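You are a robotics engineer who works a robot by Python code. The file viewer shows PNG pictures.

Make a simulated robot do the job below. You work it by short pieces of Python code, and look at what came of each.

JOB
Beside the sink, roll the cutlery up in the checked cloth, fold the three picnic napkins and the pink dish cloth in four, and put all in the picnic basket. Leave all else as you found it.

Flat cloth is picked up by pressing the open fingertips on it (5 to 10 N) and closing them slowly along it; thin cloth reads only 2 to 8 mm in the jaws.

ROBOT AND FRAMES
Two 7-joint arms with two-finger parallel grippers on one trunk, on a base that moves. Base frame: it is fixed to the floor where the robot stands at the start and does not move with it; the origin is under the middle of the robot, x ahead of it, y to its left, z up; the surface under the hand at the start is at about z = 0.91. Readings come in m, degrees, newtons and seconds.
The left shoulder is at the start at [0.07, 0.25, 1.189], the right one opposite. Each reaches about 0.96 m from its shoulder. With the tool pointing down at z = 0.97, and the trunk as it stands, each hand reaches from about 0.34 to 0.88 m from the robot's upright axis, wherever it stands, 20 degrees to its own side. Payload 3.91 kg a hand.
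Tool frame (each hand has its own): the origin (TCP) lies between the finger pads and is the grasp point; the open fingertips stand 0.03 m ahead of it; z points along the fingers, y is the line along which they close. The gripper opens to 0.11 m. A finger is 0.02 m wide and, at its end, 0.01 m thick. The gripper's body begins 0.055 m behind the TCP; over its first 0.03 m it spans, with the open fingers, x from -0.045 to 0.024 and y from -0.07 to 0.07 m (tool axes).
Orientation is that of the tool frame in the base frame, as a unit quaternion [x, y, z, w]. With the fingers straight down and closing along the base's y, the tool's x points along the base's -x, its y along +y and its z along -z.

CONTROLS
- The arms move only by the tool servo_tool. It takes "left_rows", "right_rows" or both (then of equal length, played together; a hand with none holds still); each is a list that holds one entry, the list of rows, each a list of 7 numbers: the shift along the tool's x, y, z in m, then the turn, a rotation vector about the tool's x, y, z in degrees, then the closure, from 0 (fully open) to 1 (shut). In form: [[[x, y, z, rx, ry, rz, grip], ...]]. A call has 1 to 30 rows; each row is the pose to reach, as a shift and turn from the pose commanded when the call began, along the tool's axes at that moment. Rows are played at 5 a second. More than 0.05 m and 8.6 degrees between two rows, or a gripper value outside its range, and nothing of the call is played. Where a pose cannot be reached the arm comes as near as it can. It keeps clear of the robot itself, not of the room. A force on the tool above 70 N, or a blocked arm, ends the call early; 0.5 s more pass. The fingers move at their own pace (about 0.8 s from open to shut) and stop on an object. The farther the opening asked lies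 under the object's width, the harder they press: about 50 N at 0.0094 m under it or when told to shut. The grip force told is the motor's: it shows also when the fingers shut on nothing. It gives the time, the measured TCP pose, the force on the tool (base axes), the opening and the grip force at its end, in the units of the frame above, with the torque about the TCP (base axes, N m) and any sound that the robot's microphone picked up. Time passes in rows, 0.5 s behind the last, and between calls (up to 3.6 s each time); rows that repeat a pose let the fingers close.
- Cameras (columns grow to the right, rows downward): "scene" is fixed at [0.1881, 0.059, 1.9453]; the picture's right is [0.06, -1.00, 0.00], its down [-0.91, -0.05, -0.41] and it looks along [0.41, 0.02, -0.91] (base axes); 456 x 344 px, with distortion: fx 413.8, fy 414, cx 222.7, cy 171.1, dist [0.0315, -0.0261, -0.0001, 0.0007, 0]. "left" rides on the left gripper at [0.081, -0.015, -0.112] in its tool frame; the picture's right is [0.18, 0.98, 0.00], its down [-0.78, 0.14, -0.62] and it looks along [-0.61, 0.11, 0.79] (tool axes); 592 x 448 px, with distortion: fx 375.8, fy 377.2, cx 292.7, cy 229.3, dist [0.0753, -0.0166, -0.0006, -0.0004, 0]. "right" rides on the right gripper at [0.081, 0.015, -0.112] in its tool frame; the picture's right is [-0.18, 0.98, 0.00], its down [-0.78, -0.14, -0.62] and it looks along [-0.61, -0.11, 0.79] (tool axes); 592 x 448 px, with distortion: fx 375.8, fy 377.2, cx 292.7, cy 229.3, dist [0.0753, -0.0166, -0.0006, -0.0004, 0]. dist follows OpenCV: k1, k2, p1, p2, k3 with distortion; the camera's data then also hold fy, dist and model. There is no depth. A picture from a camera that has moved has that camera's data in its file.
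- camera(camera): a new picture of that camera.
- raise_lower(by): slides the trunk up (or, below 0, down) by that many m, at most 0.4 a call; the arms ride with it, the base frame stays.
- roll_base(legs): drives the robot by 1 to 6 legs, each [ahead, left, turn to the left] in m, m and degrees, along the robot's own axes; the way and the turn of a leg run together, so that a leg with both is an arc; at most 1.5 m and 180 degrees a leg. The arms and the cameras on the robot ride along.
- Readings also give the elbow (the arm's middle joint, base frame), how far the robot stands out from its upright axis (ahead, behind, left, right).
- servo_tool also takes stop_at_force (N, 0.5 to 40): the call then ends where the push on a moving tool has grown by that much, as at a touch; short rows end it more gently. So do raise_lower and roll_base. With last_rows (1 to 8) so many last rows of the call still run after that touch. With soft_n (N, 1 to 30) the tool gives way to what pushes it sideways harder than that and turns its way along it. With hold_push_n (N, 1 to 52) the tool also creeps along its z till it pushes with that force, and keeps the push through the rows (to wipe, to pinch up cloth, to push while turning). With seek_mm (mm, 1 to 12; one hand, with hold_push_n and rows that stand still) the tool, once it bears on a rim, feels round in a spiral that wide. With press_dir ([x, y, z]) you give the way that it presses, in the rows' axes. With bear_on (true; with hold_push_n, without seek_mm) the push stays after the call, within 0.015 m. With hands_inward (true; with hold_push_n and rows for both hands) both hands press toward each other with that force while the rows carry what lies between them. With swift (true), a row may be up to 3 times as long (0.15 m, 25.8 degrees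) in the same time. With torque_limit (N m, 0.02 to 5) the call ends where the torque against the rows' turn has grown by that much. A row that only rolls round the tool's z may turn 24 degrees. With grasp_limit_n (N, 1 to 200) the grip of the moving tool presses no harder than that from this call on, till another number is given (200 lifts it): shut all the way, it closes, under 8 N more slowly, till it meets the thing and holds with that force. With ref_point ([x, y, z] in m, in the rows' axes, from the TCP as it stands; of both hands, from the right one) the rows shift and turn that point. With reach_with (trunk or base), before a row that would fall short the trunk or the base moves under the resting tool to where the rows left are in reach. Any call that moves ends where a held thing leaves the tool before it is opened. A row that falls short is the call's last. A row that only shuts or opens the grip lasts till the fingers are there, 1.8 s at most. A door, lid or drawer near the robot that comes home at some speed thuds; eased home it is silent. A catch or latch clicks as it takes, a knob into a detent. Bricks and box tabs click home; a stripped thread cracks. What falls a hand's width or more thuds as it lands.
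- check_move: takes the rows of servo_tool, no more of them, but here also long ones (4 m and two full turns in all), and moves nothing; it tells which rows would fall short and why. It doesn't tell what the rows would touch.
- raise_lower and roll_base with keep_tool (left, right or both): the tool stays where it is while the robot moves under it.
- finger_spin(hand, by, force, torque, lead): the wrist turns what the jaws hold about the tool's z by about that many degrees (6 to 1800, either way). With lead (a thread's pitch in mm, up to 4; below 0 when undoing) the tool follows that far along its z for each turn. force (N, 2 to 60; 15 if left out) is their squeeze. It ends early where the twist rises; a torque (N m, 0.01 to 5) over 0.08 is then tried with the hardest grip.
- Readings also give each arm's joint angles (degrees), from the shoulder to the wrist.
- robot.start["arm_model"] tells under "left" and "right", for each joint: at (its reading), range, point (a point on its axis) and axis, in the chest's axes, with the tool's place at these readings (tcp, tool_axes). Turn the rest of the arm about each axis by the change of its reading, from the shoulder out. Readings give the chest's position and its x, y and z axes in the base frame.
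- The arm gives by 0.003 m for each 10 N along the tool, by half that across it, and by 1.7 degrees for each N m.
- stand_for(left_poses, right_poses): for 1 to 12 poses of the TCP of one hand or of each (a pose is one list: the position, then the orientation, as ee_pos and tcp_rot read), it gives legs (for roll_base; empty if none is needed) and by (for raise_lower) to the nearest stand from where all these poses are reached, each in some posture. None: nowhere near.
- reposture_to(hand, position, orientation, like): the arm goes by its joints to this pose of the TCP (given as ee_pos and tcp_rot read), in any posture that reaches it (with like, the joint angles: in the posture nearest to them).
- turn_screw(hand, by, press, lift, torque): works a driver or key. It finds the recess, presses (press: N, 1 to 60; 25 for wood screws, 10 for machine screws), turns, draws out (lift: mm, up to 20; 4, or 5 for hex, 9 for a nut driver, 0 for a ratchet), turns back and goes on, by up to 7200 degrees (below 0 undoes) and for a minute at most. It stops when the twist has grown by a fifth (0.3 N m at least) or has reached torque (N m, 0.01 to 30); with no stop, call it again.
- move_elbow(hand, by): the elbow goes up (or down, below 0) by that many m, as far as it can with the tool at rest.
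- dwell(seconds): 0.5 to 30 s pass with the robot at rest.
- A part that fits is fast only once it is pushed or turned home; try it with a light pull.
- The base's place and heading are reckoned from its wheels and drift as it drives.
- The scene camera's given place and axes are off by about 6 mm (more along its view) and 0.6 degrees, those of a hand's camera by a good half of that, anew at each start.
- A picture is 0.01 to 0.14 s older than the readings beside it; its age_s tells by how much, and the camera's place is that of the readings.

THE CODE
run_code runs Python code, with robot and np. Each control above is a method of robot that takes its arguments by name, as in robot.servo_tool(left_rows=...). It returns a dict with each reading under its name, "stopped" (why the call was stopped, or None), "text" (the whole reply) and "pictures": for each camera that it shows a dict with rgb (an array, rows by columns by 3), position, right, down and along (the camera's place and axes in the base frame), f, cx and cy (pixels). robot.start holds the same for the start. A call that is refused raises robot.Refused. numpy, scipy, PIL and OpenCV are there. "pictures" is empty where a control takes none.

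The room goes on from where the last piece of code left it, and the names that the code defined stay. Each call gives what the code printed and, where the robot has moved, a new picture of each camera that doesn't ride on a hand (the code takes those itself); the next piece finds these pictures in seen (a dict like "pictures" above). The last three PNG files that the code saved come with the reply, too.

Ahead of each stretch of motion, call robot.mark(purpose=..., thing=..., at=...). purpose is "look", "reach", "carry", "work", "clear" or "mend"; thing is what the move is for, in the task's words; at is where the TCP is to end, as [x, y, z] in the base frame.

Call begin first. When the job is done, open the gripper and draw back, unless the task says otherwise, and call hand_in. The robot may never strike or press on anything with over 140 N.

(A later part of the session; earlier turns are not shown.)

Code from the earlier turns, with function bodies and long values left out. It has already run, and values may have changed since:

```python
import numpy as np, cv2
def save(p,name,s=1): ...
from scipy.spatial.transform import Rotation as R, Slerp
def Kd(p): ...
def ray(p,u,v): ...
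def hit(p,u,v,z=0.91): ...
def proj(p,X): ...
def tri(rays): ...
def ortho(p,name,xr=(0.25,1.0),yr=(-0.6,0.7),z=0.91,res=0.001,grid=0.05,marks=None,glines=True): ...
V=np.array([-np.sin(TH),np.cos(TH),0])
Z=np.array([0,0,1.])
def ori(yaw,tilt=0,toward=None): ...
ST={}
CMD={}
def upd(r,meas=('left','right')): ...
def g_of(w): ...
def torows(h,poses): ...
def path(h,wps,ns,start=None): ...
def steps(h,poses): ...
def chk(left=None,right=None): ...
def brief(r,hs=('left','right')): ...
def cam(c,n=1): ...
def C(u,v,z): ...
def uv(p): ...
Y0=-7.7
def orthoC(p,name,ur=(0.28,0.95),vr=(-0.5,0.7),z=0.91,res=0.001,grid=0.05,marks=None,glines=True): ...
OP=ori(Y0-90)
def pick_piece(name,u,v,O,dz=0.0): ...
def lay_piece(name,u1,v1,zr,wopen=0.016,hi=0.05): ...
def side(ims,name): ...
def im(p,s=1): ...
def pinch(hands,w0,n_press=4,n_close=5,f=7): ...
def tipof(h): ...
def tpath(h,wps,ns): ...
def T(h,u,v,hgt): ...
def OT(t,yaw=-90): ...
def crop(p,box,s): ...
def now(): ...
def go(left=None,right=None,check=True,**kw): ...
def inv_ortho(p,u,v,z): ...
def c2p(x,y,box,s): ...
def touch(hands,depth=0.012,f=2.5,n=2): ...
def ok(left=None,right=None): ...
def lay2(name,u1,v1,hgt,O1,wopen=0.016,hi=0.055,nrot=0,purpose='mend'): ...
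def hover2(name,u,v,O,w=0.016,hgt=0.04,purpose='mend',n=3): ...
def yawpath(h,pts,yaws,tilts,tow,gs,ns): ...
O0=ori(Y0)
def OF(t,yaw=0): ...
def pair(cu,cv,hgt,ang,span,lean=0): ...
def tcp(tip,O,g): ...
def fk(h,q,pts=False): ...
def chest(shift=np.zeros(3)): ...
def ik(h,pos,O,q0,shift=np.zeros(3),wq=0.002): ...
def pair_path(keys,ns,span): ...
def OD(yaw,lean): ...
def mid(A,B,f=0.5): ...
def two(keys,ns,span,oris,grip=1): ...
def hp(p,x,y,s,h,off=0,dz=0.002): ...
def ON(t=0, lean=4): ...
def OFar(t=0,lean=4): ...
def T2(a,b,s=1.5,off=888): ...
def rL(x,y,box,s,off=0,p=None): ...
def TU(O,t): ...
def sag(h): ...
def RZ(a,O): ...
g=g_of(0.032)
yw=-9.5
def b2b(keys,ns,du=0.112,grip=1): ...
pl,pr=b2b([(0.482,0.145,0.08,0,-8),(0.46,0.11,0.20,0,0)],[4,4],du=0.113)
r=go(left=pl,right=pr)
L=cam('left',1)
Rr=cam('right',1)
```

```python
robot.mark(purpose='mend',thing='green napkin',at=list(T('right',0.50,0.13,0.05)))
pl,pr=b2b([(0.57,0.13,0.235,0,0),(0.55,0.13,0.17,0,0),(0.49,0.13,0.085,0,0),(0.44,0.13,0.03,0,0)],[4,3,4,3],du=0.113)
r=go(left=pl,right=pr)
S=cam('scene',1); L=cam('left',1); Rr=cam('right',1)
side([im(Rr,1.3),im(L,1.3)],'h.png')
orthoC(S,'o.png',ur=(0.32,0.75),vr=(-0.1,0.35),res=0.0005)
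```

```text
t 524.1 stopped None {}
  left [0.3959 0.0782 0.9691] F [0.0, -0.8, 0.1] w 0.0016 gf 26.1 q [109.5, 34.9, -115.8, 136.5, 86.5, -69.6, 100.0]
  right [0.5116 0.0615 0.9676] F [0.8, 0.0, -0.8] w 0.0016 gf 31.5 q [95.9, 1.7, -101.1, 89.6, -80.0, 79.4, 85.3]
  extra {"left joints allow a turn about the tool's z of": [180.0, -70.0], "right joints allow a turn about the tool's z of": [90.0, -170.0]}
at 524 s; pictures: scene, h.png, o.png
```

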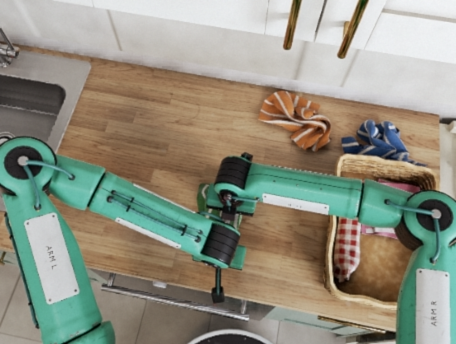

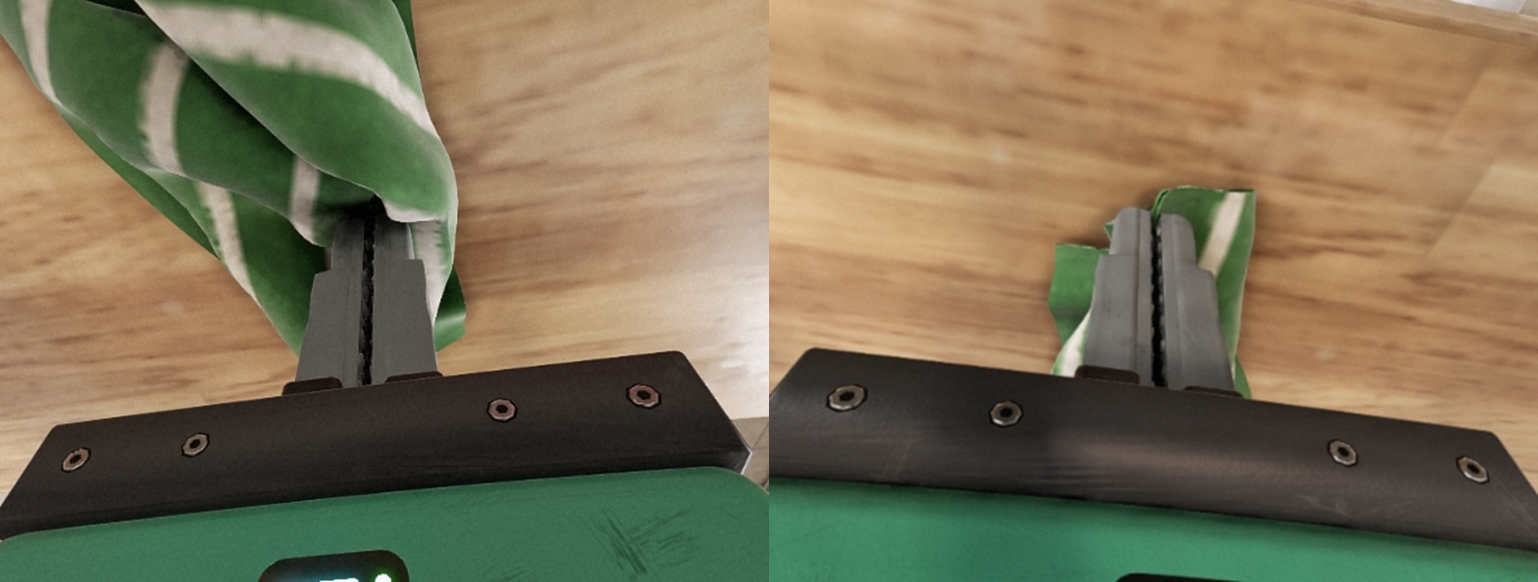

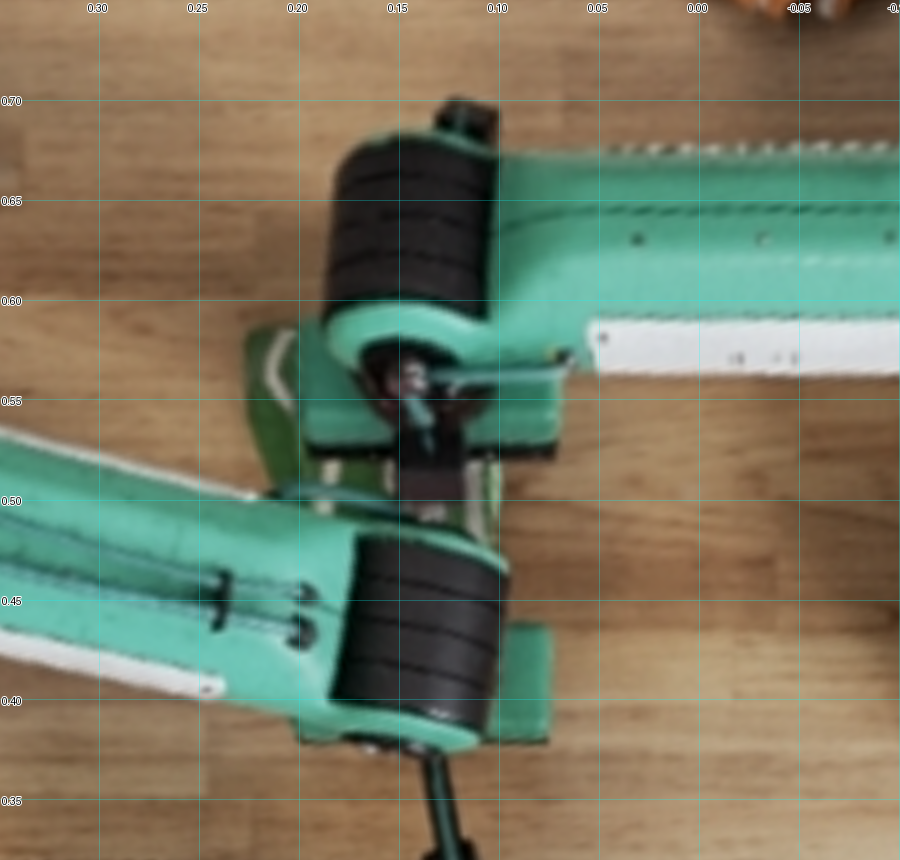

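```python
robot.mark(purpose='mend',thing='green napkin',at=list(T('right',0.60,0.02,0.13)))
g=g_of(0.03); t0=tipof('right'); O1=CMD['right'][1]
pr=tpath('right',[(t0,O1,g_of(0.016)),(t0+Z*0.045,O1,g),(T('right',0.62,0.03,0.12),ori(Y0-100),g)],[1,2,10])
r=go(right=pr)
S=cam('scene',3); L=cam('left',1); Rr=cam('right',2)
side([im(Rr,1.5)],'h.png')
orthoC(S,'o.png',ur=(0.32,0.75),vr=(-0.1,0.35),res=0.0005)
```

```text
t 527.6 stopped None {}
  right [ 0.6193 -0.0542  1.0548] F [0.7, 0.1, -0.5] w 0.0296 gf 0.1 q [97.9, 12.3, -92.7, 80.4, -82.0, 90.0, -12.7]
  extra {"right joints allow a turn about the tool's z of": [190.0, -150.0]}
at 528 s; pictures: scene, h.png, o.png
```

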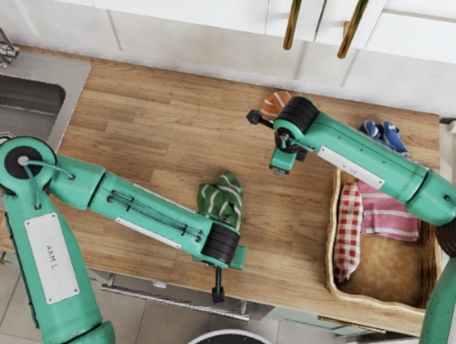

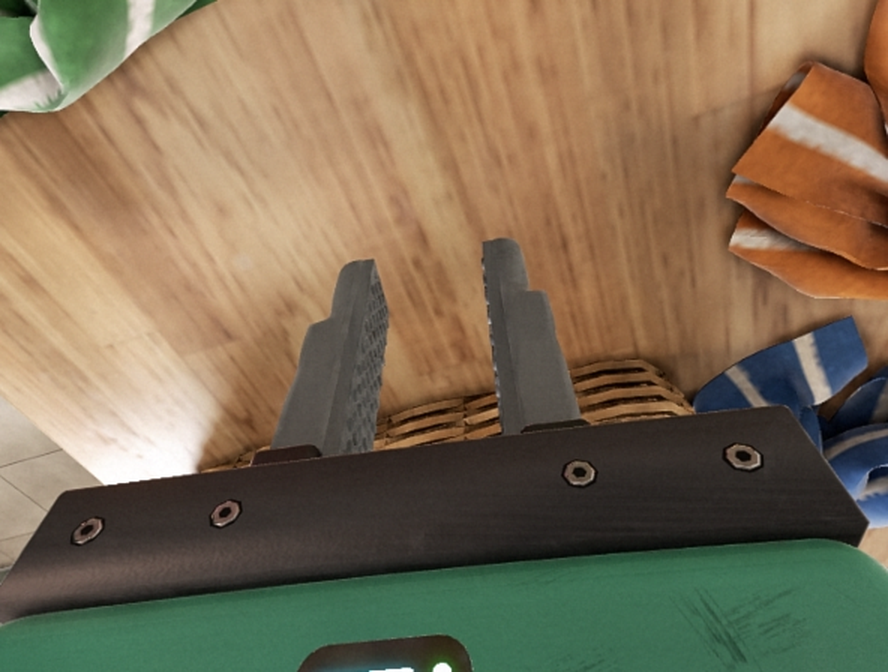

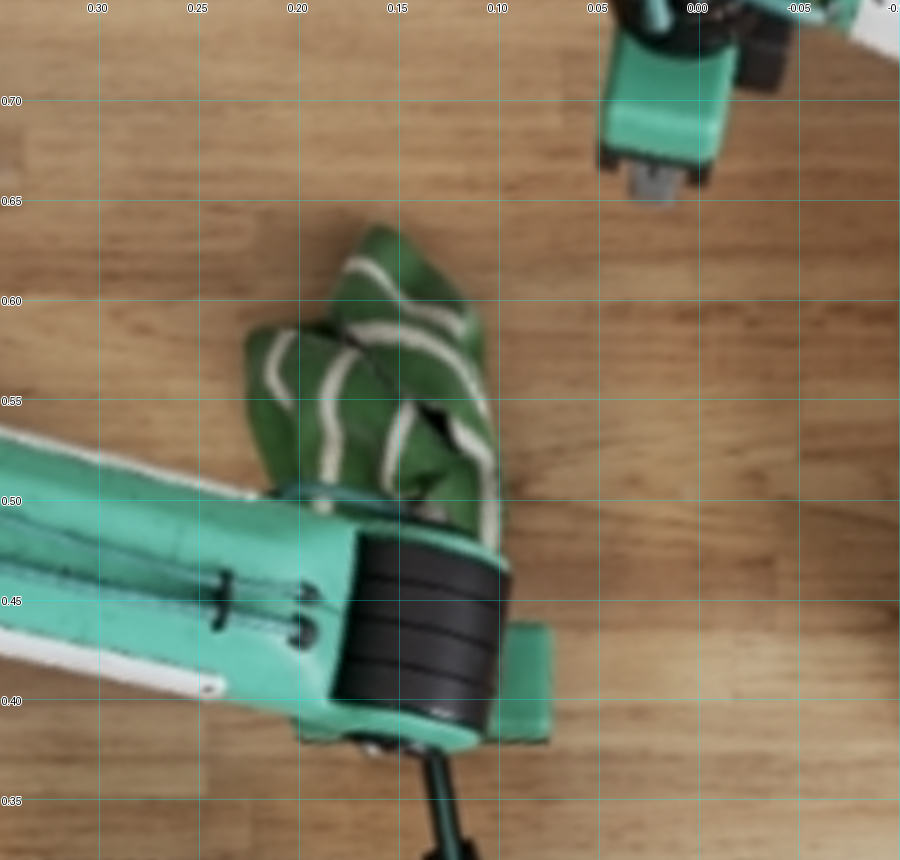

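```python
robot.mark(purpose='mend',thing='green napkin',at=list(T('left',0.395,0.30,0.045)))
OLm=ori(Y0,35,-V)
pl=tpath('left',[(T('left',0.39,0.16,0.10),ori(Y0,10,-V),1),(T('left',0.39,0.24,0.06),ori(Y0,25,-V),1),(T('left',0.39,0.29,0.022),OLm,1)],[4,4,4])
pr=tpath('right',[(T('right',0.55,0.03,0.11),ori(Y0-60),g),(T('right',0.43,0.12,0.08),O0,g)],[5,8])
r=go(left=pl,right=pr)
S=cam('scene',3); L=cam('left',1); Rr=cam('right',2)
side([im(Rr,1.5),im(L,1.2)],'h.png')
orthoC(Rr,'o.png',ur=(0.33,0.6),vr=(0.05,0.33),res=0.0003,z=0.909)
```

```text
t 530.6 stopped None {}
  left [0.4281 0.253  0.9562] F [0.0, -0.6, -0.1] w 0.0016 gf 26.9 q [102.8, 86.3, -116.7, 130.6, 110.1, -55.8, 33.9]
  right [0.442  0.06   1.0151] F [1.0, 0.2, -0.7] w 0.0296 gf 0.0 q [94.8, 4.5, -91.5, 104.1, -85.7, 87.4, -81.5]
  extra {"left joints allow a turn about the tool's z of": [200.0, -140.0], "right joints allow a turn about the tool's z of": [280.0, -90.0]}
at 531 s; pictures: scene, h.png, o.png
```

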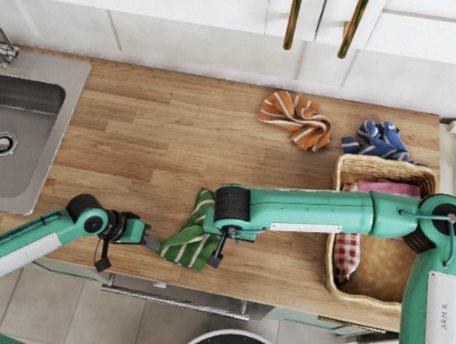

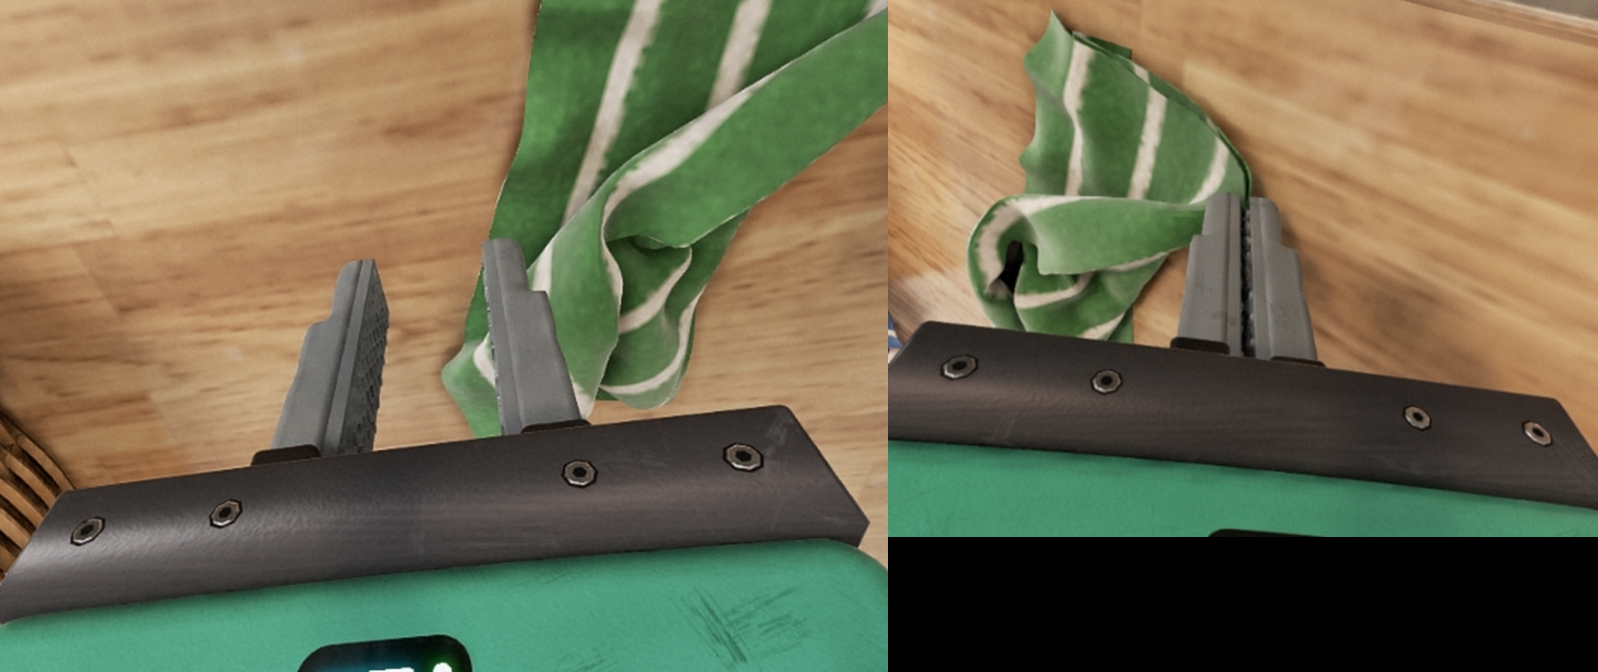

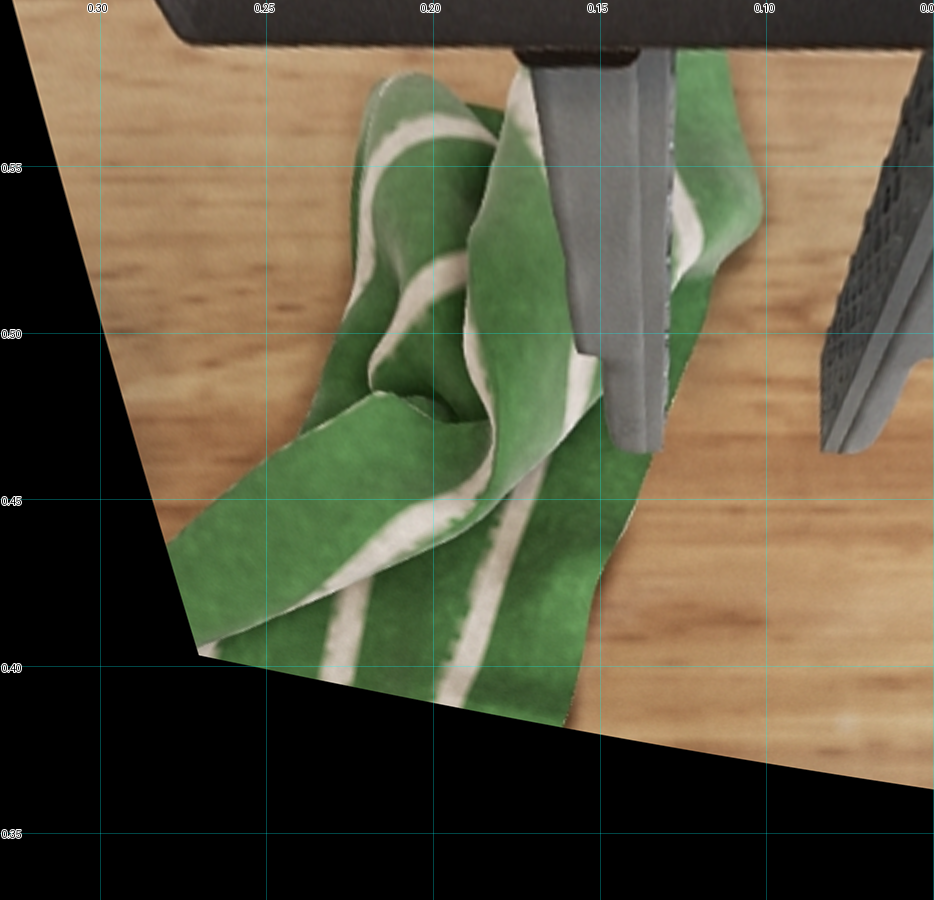

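```python
L=cam('left',3)
orthoC(L,'o.png',ur=(0.32,0.50),vr=(0.12,0.30),res=0.0002,z=0.914,grid=0.02)
side([crop(L,(90,0,330,200),4)],'h.png')
orthoC(S,'o2.png',ur=(0.30,0.6),vr=(0.05,0.35),res=0.0004)
```

```text
at 531 s; pictures: o.png, h.png, o2.png
```

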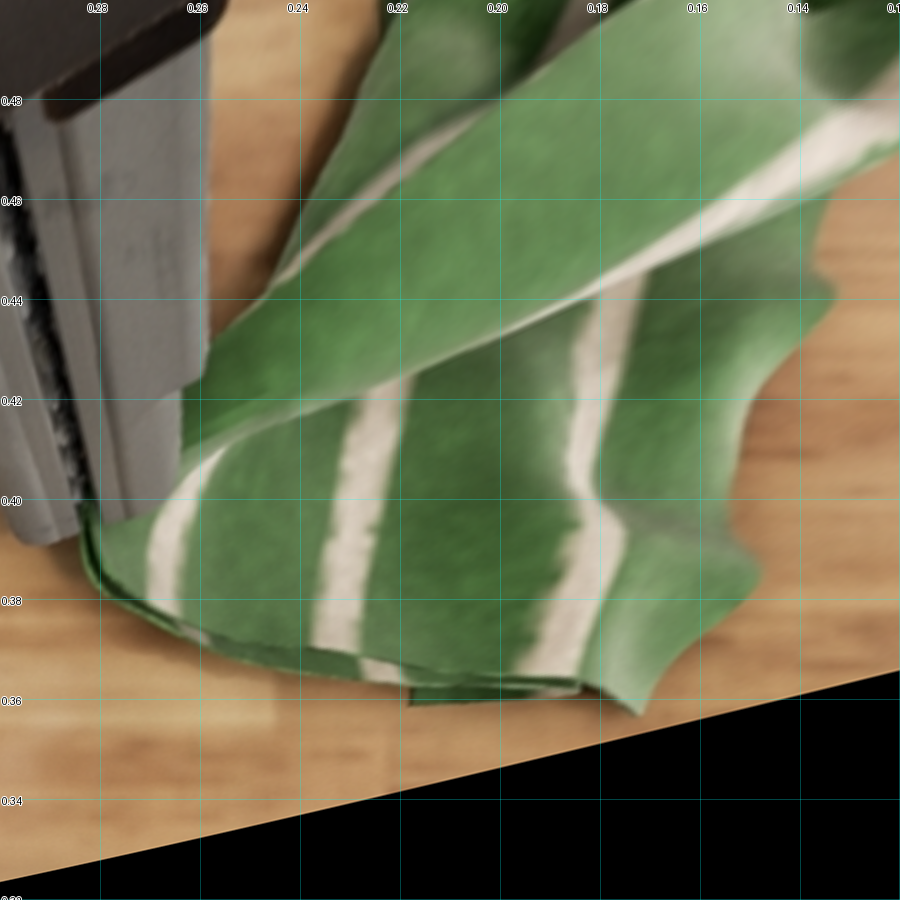

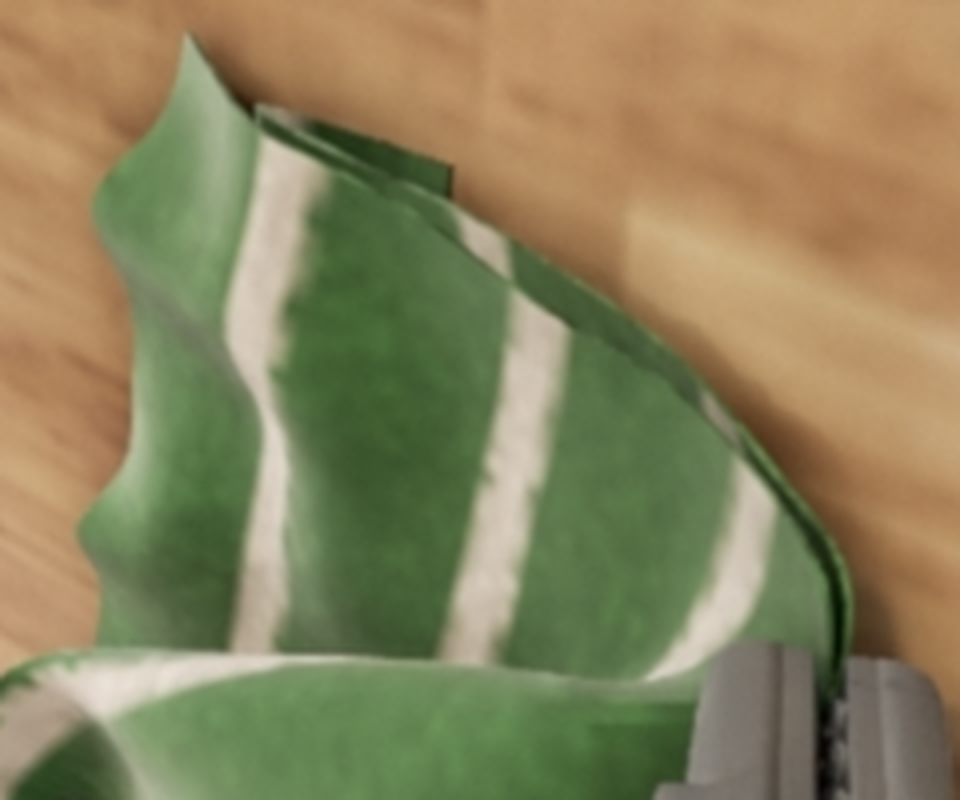

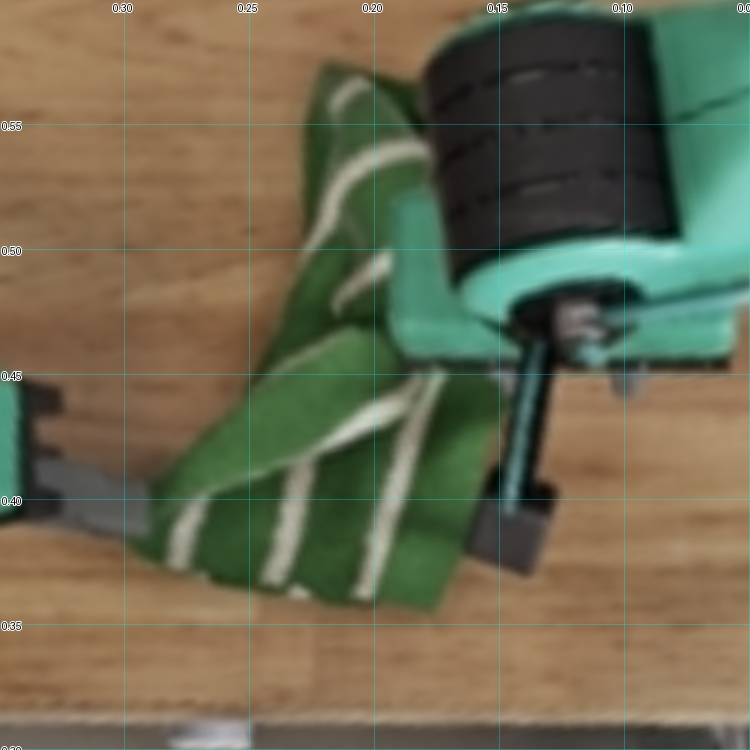

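```python
robot.mark(purpose='reach',thing='green napkin',at=list(T('right',0.385,0.171,0.033)))
g=g_of(0.03); Oq=ori(Y0-105)
pr=tpath('right',[(T('right',0.40,0.12,0.07),ori(Y0-60),g),(T('right',0.385,0.168,0.03),Oq,g),(T('right',0.385,0.171,0.002),Oq,g)],[8,6,3])
chk(None,pr)
r=go(right=pr)
L=cam('left',1); Rr=cam('right',1)
side([im(Rr,1.3),im(L,1.3)],'h.png')
```

```text
right 17 rows, max step 0.014 m 7.5 deg
every row is in reach
t 534.5 stopped None {}
  right [0.404  0.1168 0.9394] F [0.9, 0.5, 4.2] w 0.0296 gf 0.0 q [90.9, -4.6, -99.1, 101.7, -91.0, 80.6, 30.6]
  extra {"right joints allow a turn about the tool's z of": [140.0, -200.0]}
at 534 s; pictures: scene, h.png
```

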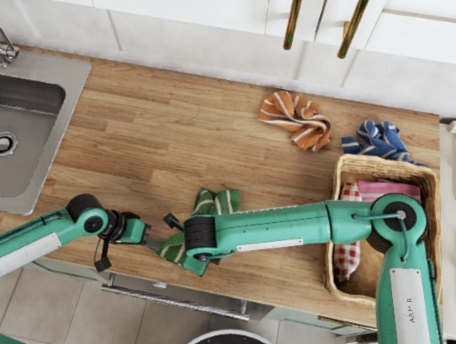

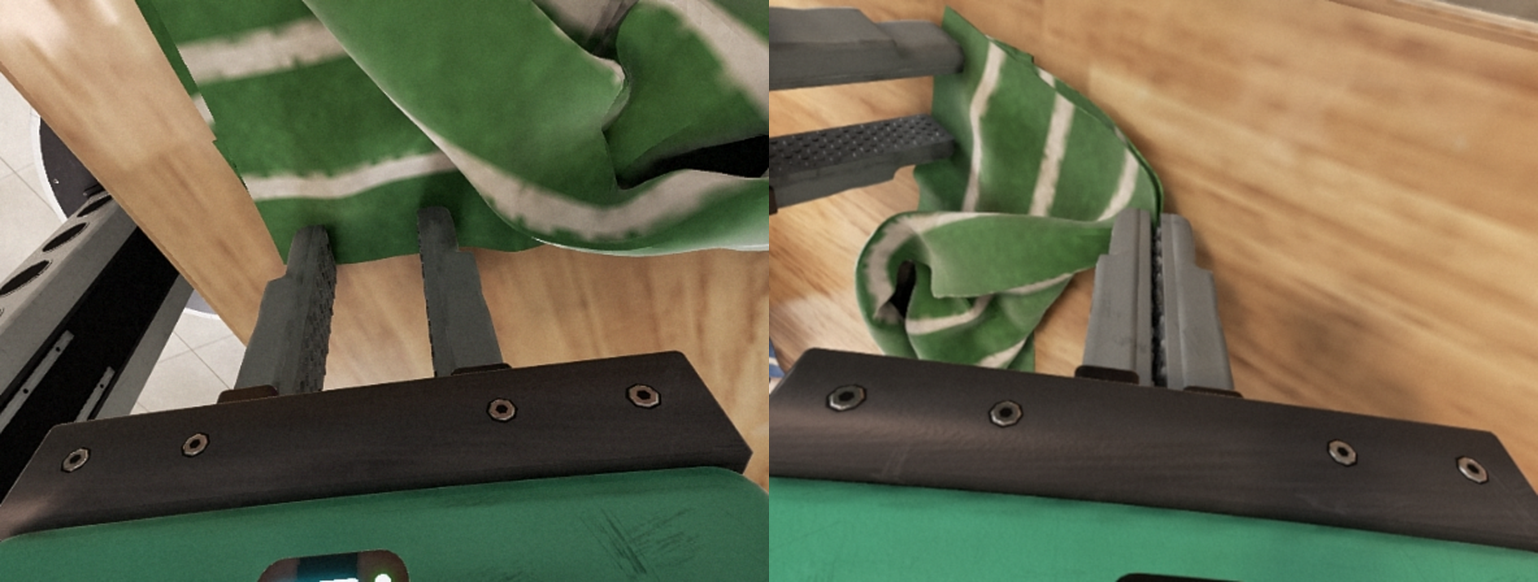

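```python
r=pinch(['right'],0.03,n_press=1,n_close=4,f=7.5)
if r['right_grip_width']>0.001:
    robot.mark(purpose='mend',thing='green napkin',at=list(T('left',0.40,0.29,0.20)))
    pl=tpath('left',[(T('left',0.40,0.29,0.18),OLm,1)],[6])
    pr=tpath('right',[(T('right',0.40,0.175,0.175),OP,1)],[6])
    r=go(left=pl,right=pr)
S=cam('scene',2); L=cam('left',1); Rr=cam('right',1)
side([im(Rr,1.3),im(L,1.3)],'h.png'); side([crop(S,(100,140,320,320),4)],'s.png')
```

```text
t 536.0 stopped None {}
  right [0.4042 0.1173 0.9394] F [0.9, -0.4, 7.4] w 0.0014 gf 37.5 q [90.8, -4.6, -99.0, 101.7, -91.1, 80.5, 30.6]
  extra {'left_mean force': [-0.27, -0.83, -0.17], 'right_mean force': [0.57, -0.44, 7.18], "right joints allow a turn about the tool's z of": [140.0, -200.0]}
t 538.3 stopped None {}
  left [0.4365 0.2513 1.1141] F [-0.2, -0.9, -0.3] w 0.0016 gf 26.6 q [116.1, 85.0, -102.4, 129.1, 124.9, -74.1, 43.5]
  right [0.4199 0.1194 1.1104] F [0.8, 0.0, -0.7] w 0.0014 gf 37.6 q [102.6, -4.0, -84.4, 97.5, -77.1, 92.9, 12.3]
  extra {"left joints allow a turn about the tool's z of": [210.0, -130.0], "right joints allow a turn about the tool's z of": [190.0, -180.0]}
at 539 s; pictures: scene, h.png, s.png
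```

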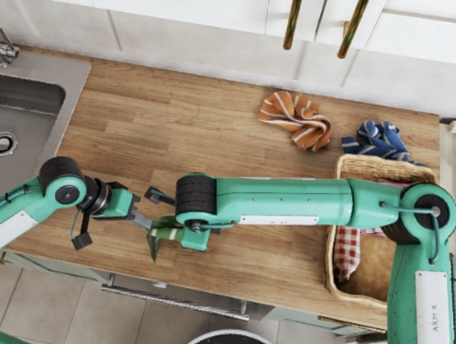

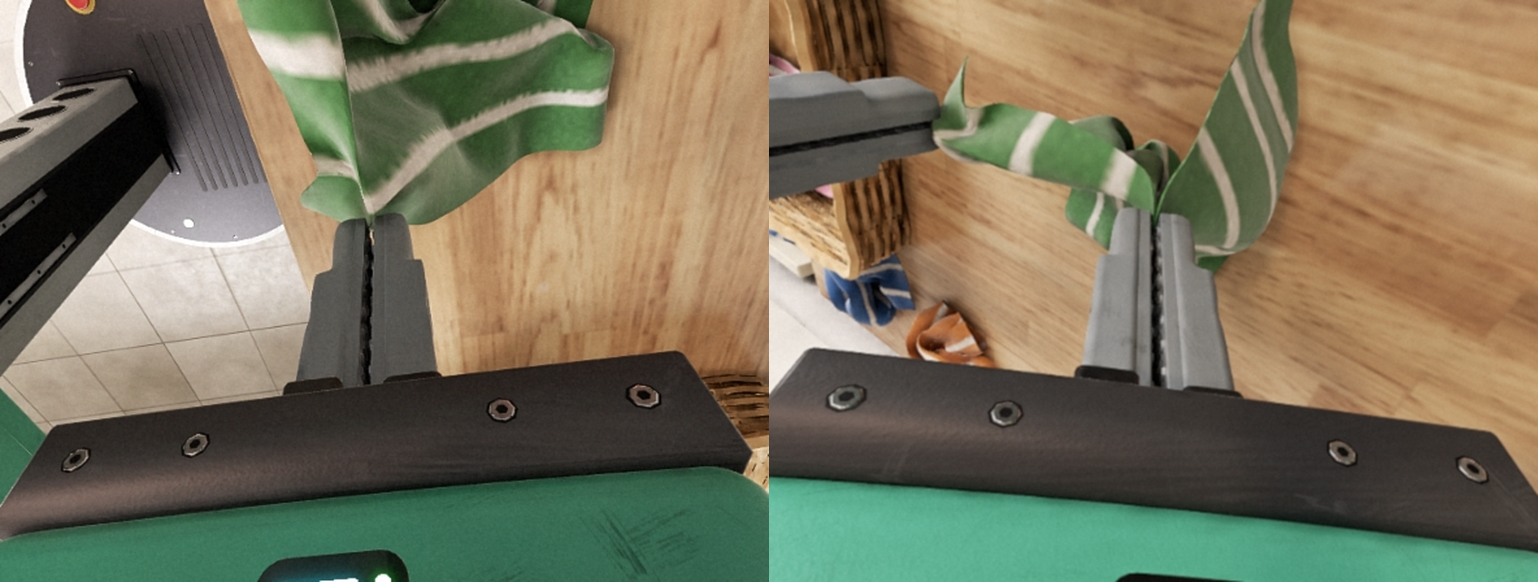

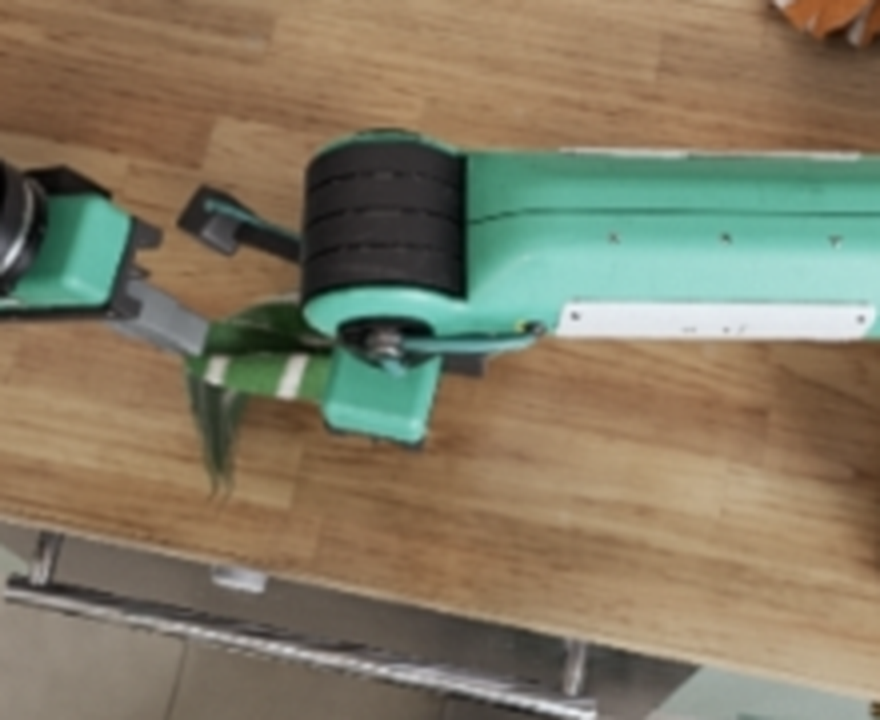

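```python
robot.mark(purpose='mend',thing='green napkin',at=list(T('left',0.44,0.14,0.05)))
K=[(0.43,0.255,0.145),(0.44,0.19,0.08),(0.44,0.125,0.025)]
pl=tpath('left',[(T('left',*k),OLm,1) for k in K],[3,3,4])
pr=tpath('right',[(T('right',k[0],k[1]-0.115,k[2]),OP,1) for k in K],[3,3,4])
r=go(left=pl,right=pr)
S=cam('scene',2); L=cam('left',1); Rr=cam('right',1)
side([im(Rr,1.3),im(L,1.3)],'h.png'); side([crop(S,(100,140,320,320),4)],'s.png')
```

```text
t 542.0 stopped None {}
  left [0.4552 0.0818 0.9597] F [0.1, -0.8, 0.2] w 0.0016 gf 26.1 q [100.2, 56.0, -115.1, 128.3, 99.1, -40.8, 63.8]
  right [ 0.4372 -0.0506  0.9605] F [0.7, 0.0, -0.7] w 0.0014 gf 36.9 q [90.5, 20.2, -96.5, 115.4, -92.3, 84.0, 5.1]
  extra {"left joints allow a turn about the tool's z of": [230.0, -130.0], "right joints allow a turn about the tool's z of": [170.0, -170.0]}
at 542 s; pictures: scene, h.png, s.png
```

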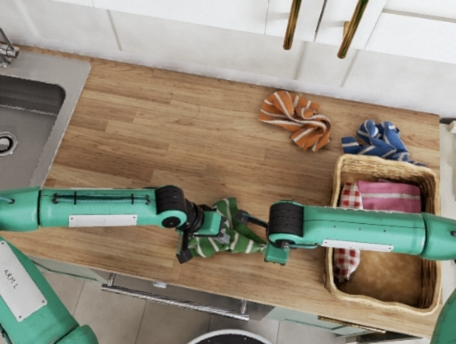

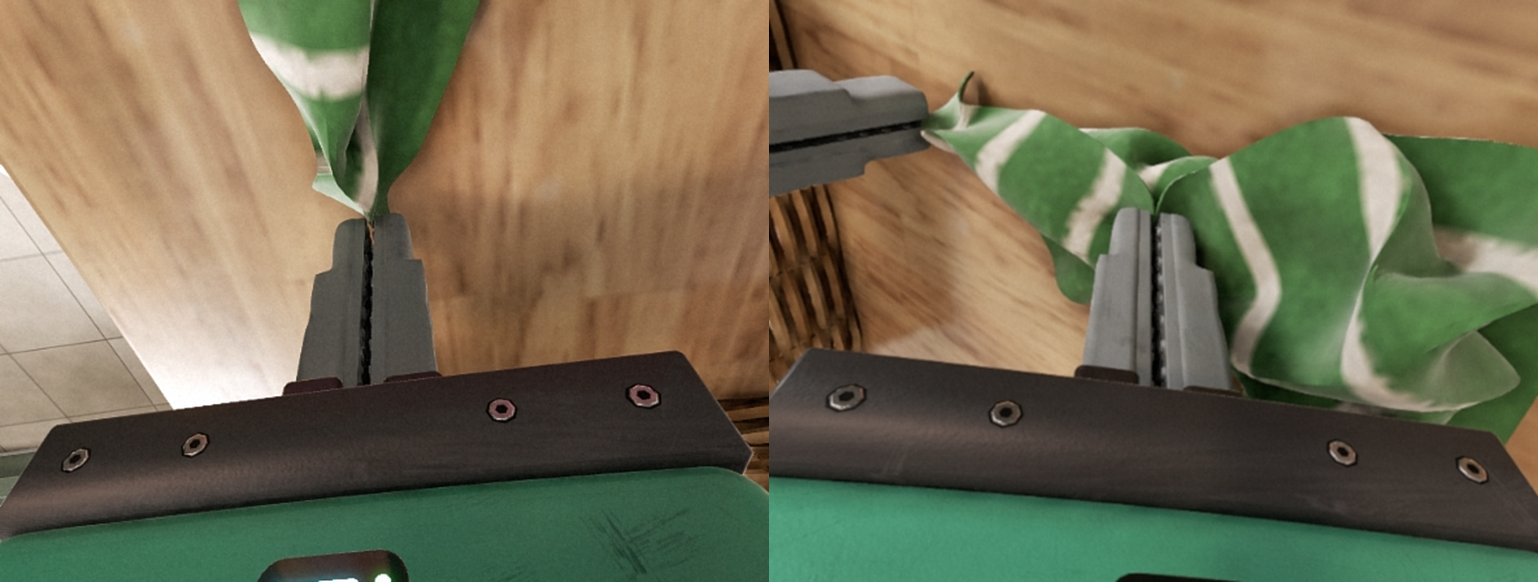

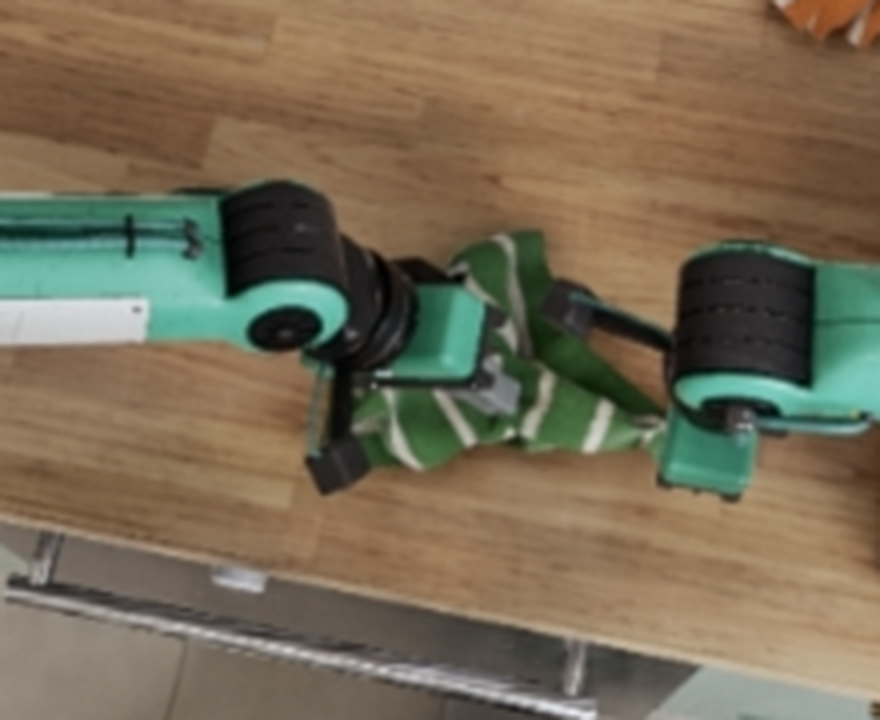

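```python
g=g_of(0.032); t0=tipof('left')
pl=tpath('left',[(t0+Z*0.002,OLm,g_of(0.016)),(t0+Z*0.04+V*0.03,ori(Y0,28,-V),g),(T('left',0.45,0.23,0.085),O0,g)],[1,2,5])
r=go(left=pl)
S=cam('scene',2); L=cam('left',2)
side([im(L,1.6)],'h.png')
orthoC(L,'o.png',ur=(0.34,0.58),vr=(0.05,0.33),res=0.0003,z=0.914,grid=0.02)
```

```text
t 544.1 stopped None {}
  left [0.477  0.1681 1.0252] F [-0.3, -0.8, -0.1] w 0.0318 gf 0.2 q [118.7, 51.4, -118.6, 127.6, 100.3, -75.1, 70.9]
  extra {"left joints allow a turn about the tool's z of": [240.0, -110.0]}
at 544 s; pictures: scene, h.png, o.png
```

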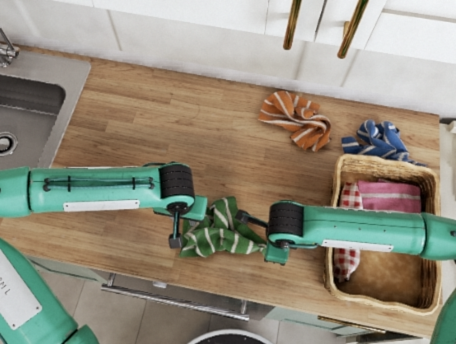

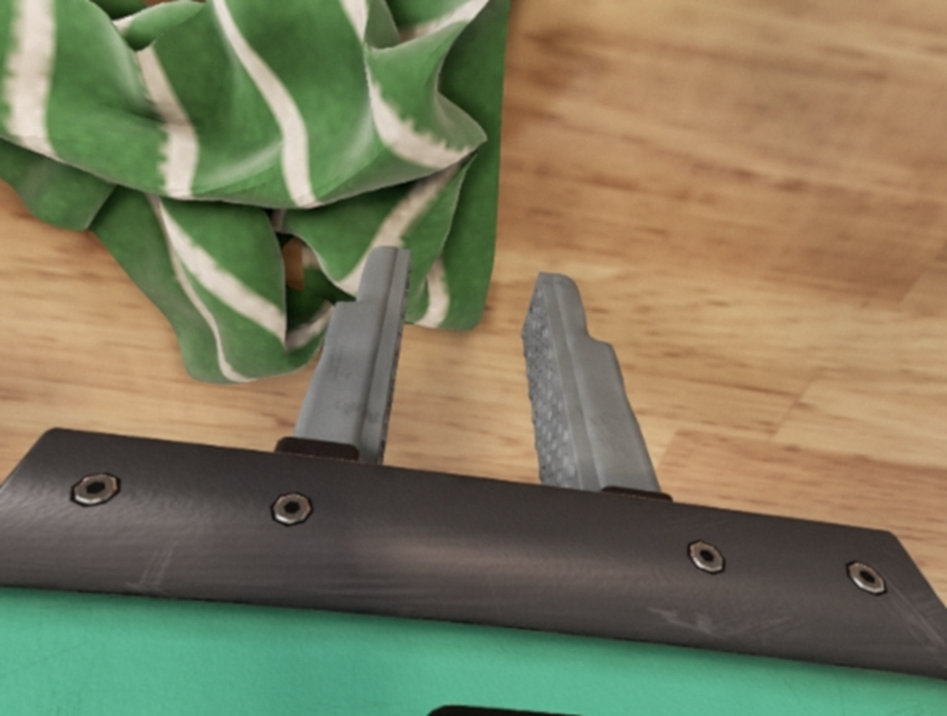

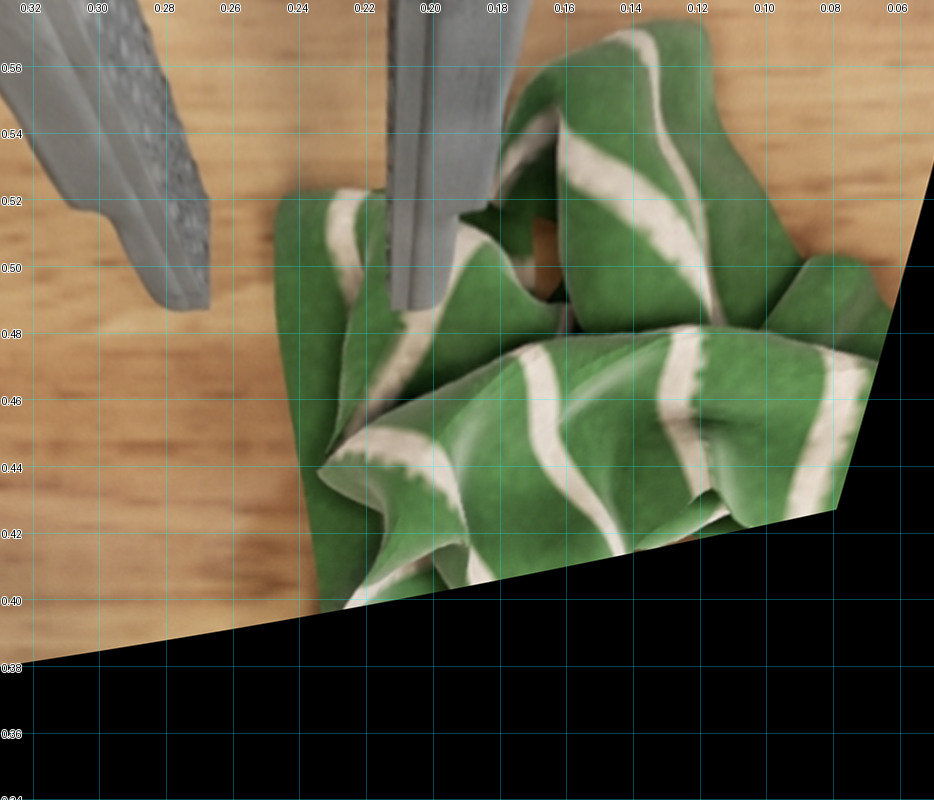

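```python
S=cam('scene',5)
orthoC(S,'o2.png',ur=(0.32,0.56),vr=(0.03,0.30),res=0.0003,grid=0.02)
```

```text
at 544 s; pictures: o2.png
```

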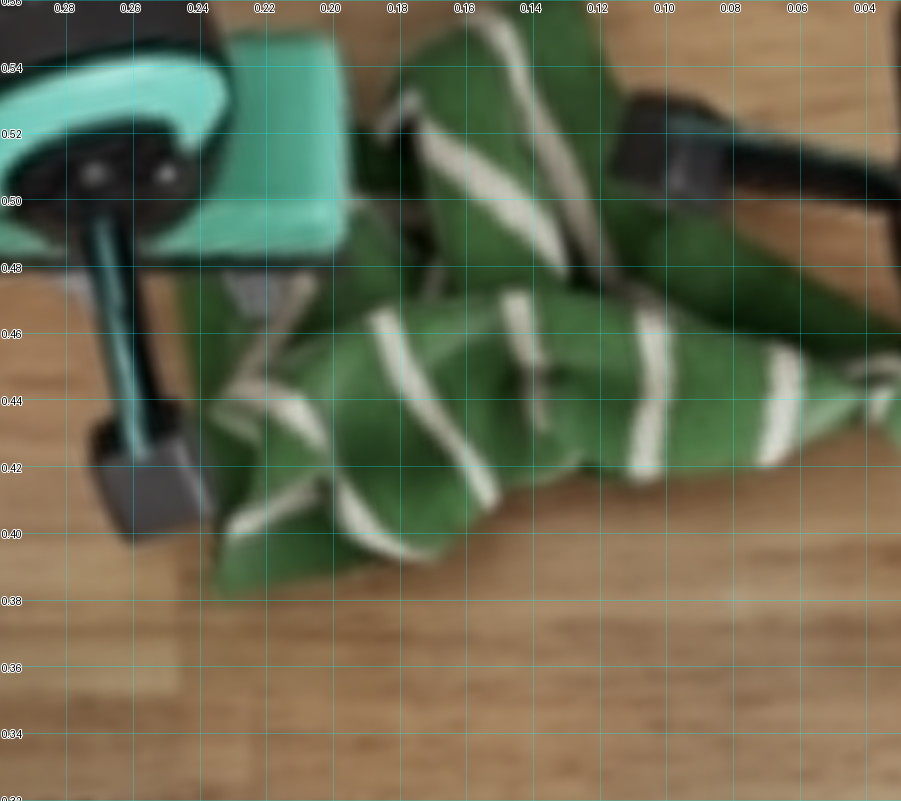

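```python
pl=tpath('left',[(T('left',0.385,0.215,0.06),O0,g)],[5])
pr=tpath('right',[(T('right',0.53,0.02,0.09),OP,1)],[5])
r=go(left=pl,right=pr)
S=cam('scene',2); L=cam('left',2)
side([im(L,1.6)],'h.png')
orthoC(L,'o.png',ur=(0.32,0.52),vr=(0.05,0.30),res=0.0003,z=0.914,grid=0.02)
```

```text
t 545.6 stopped None {}
  left [0.4105 0.1619 0.9997] F [-0.1, -0.8, -0.2] w 0.0318 gf 0.0 q [117.7, 51.4, -120.1, 138.3, 95.2, -72.3, 82.2]
  right [ 0.5272 -0.0523  1.0257] F [0.4, 0.3, -0.6] w 0.0014 gf 37.4 q [96.1, 17.7, -92.8, 100.0, -84.9, 88.4, -8.6]
  extra {"left joints allow a turn about the tool's z of": [250.0, -90.0], "right joints allow a turn about the tool's z of": [180.0, -160.0]}
at 546 s; pictures: scene, h.png, o.png
```

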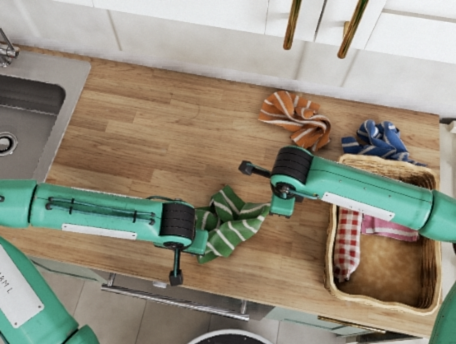

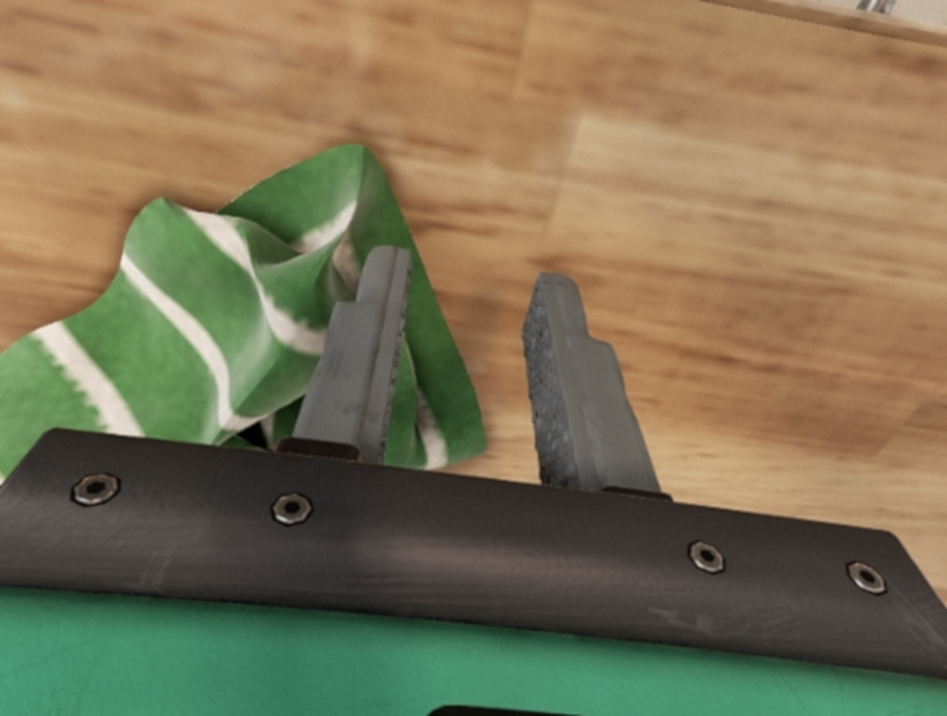

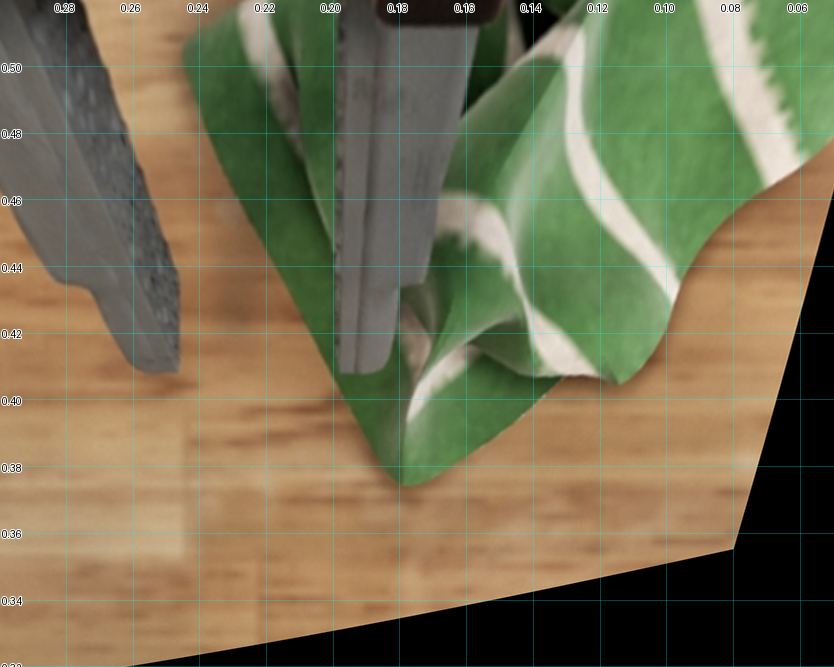

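```python
g=g_of(0.028); Op=ori(Y0+35)
pl=tpath('left',[(T('left',0.385,0.152,0.022),Op,g),(T('left',0.397,0.157,0.006),Op,g),(T('left',0.397,0.157,0.0015),Op,g)],[5,2,1])
r=go(left=pl)
L=cam('left',1); a=im(L,1.3)
pr=tpath('right',[(T('right',0.585,0.03,0.10),OP,1)],[3])
r=go(right=pr,stop_at_force=2.0)
L=cam('left',2); side([a,im(L,1.3)],'h.png')
orthoC(L,'o.png',ur=(0.34,0.52),vr=(0.03,0.23),res=0.00025,z=0.914,grid=0.02)
```

```text
t 548.2 stopped None {}
  left [0.4152 0.102  0.943 ] F [-0.9, -0.3, 6.2] w 0.0274 gf 0.1 q [109.5, 38.1, -121.9, 133.1, 87.5, -65.6, 126.7]
  extra {"left joints allow a turn about the tool's z of": [290.0, -40.0]}
t 550.5 stopped stopped in row 2 (right hand): the force on the tool changed by as much as was asked; the commanded pose now lies on the row's line, as far along as the tool got {}
  right [ 0.5534 -0.0514  1.0306] F [0.3, 0.4, -0.9] w 0.0014 gf 37.5 q [95.9, 16.2, -92.6, 94.9, -85.0, 88.8, -12.2]
  extra {"right joints allow a turn about the tool's z of": [180.0, -160.0], 'stopped in row 2 (right hand)': "the force on the tool changed by as much as was asked; the commanded pose now lies on the row's line, as far along as the tool got"}
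at 551 s; pictures: scene, h.png, o.png
```

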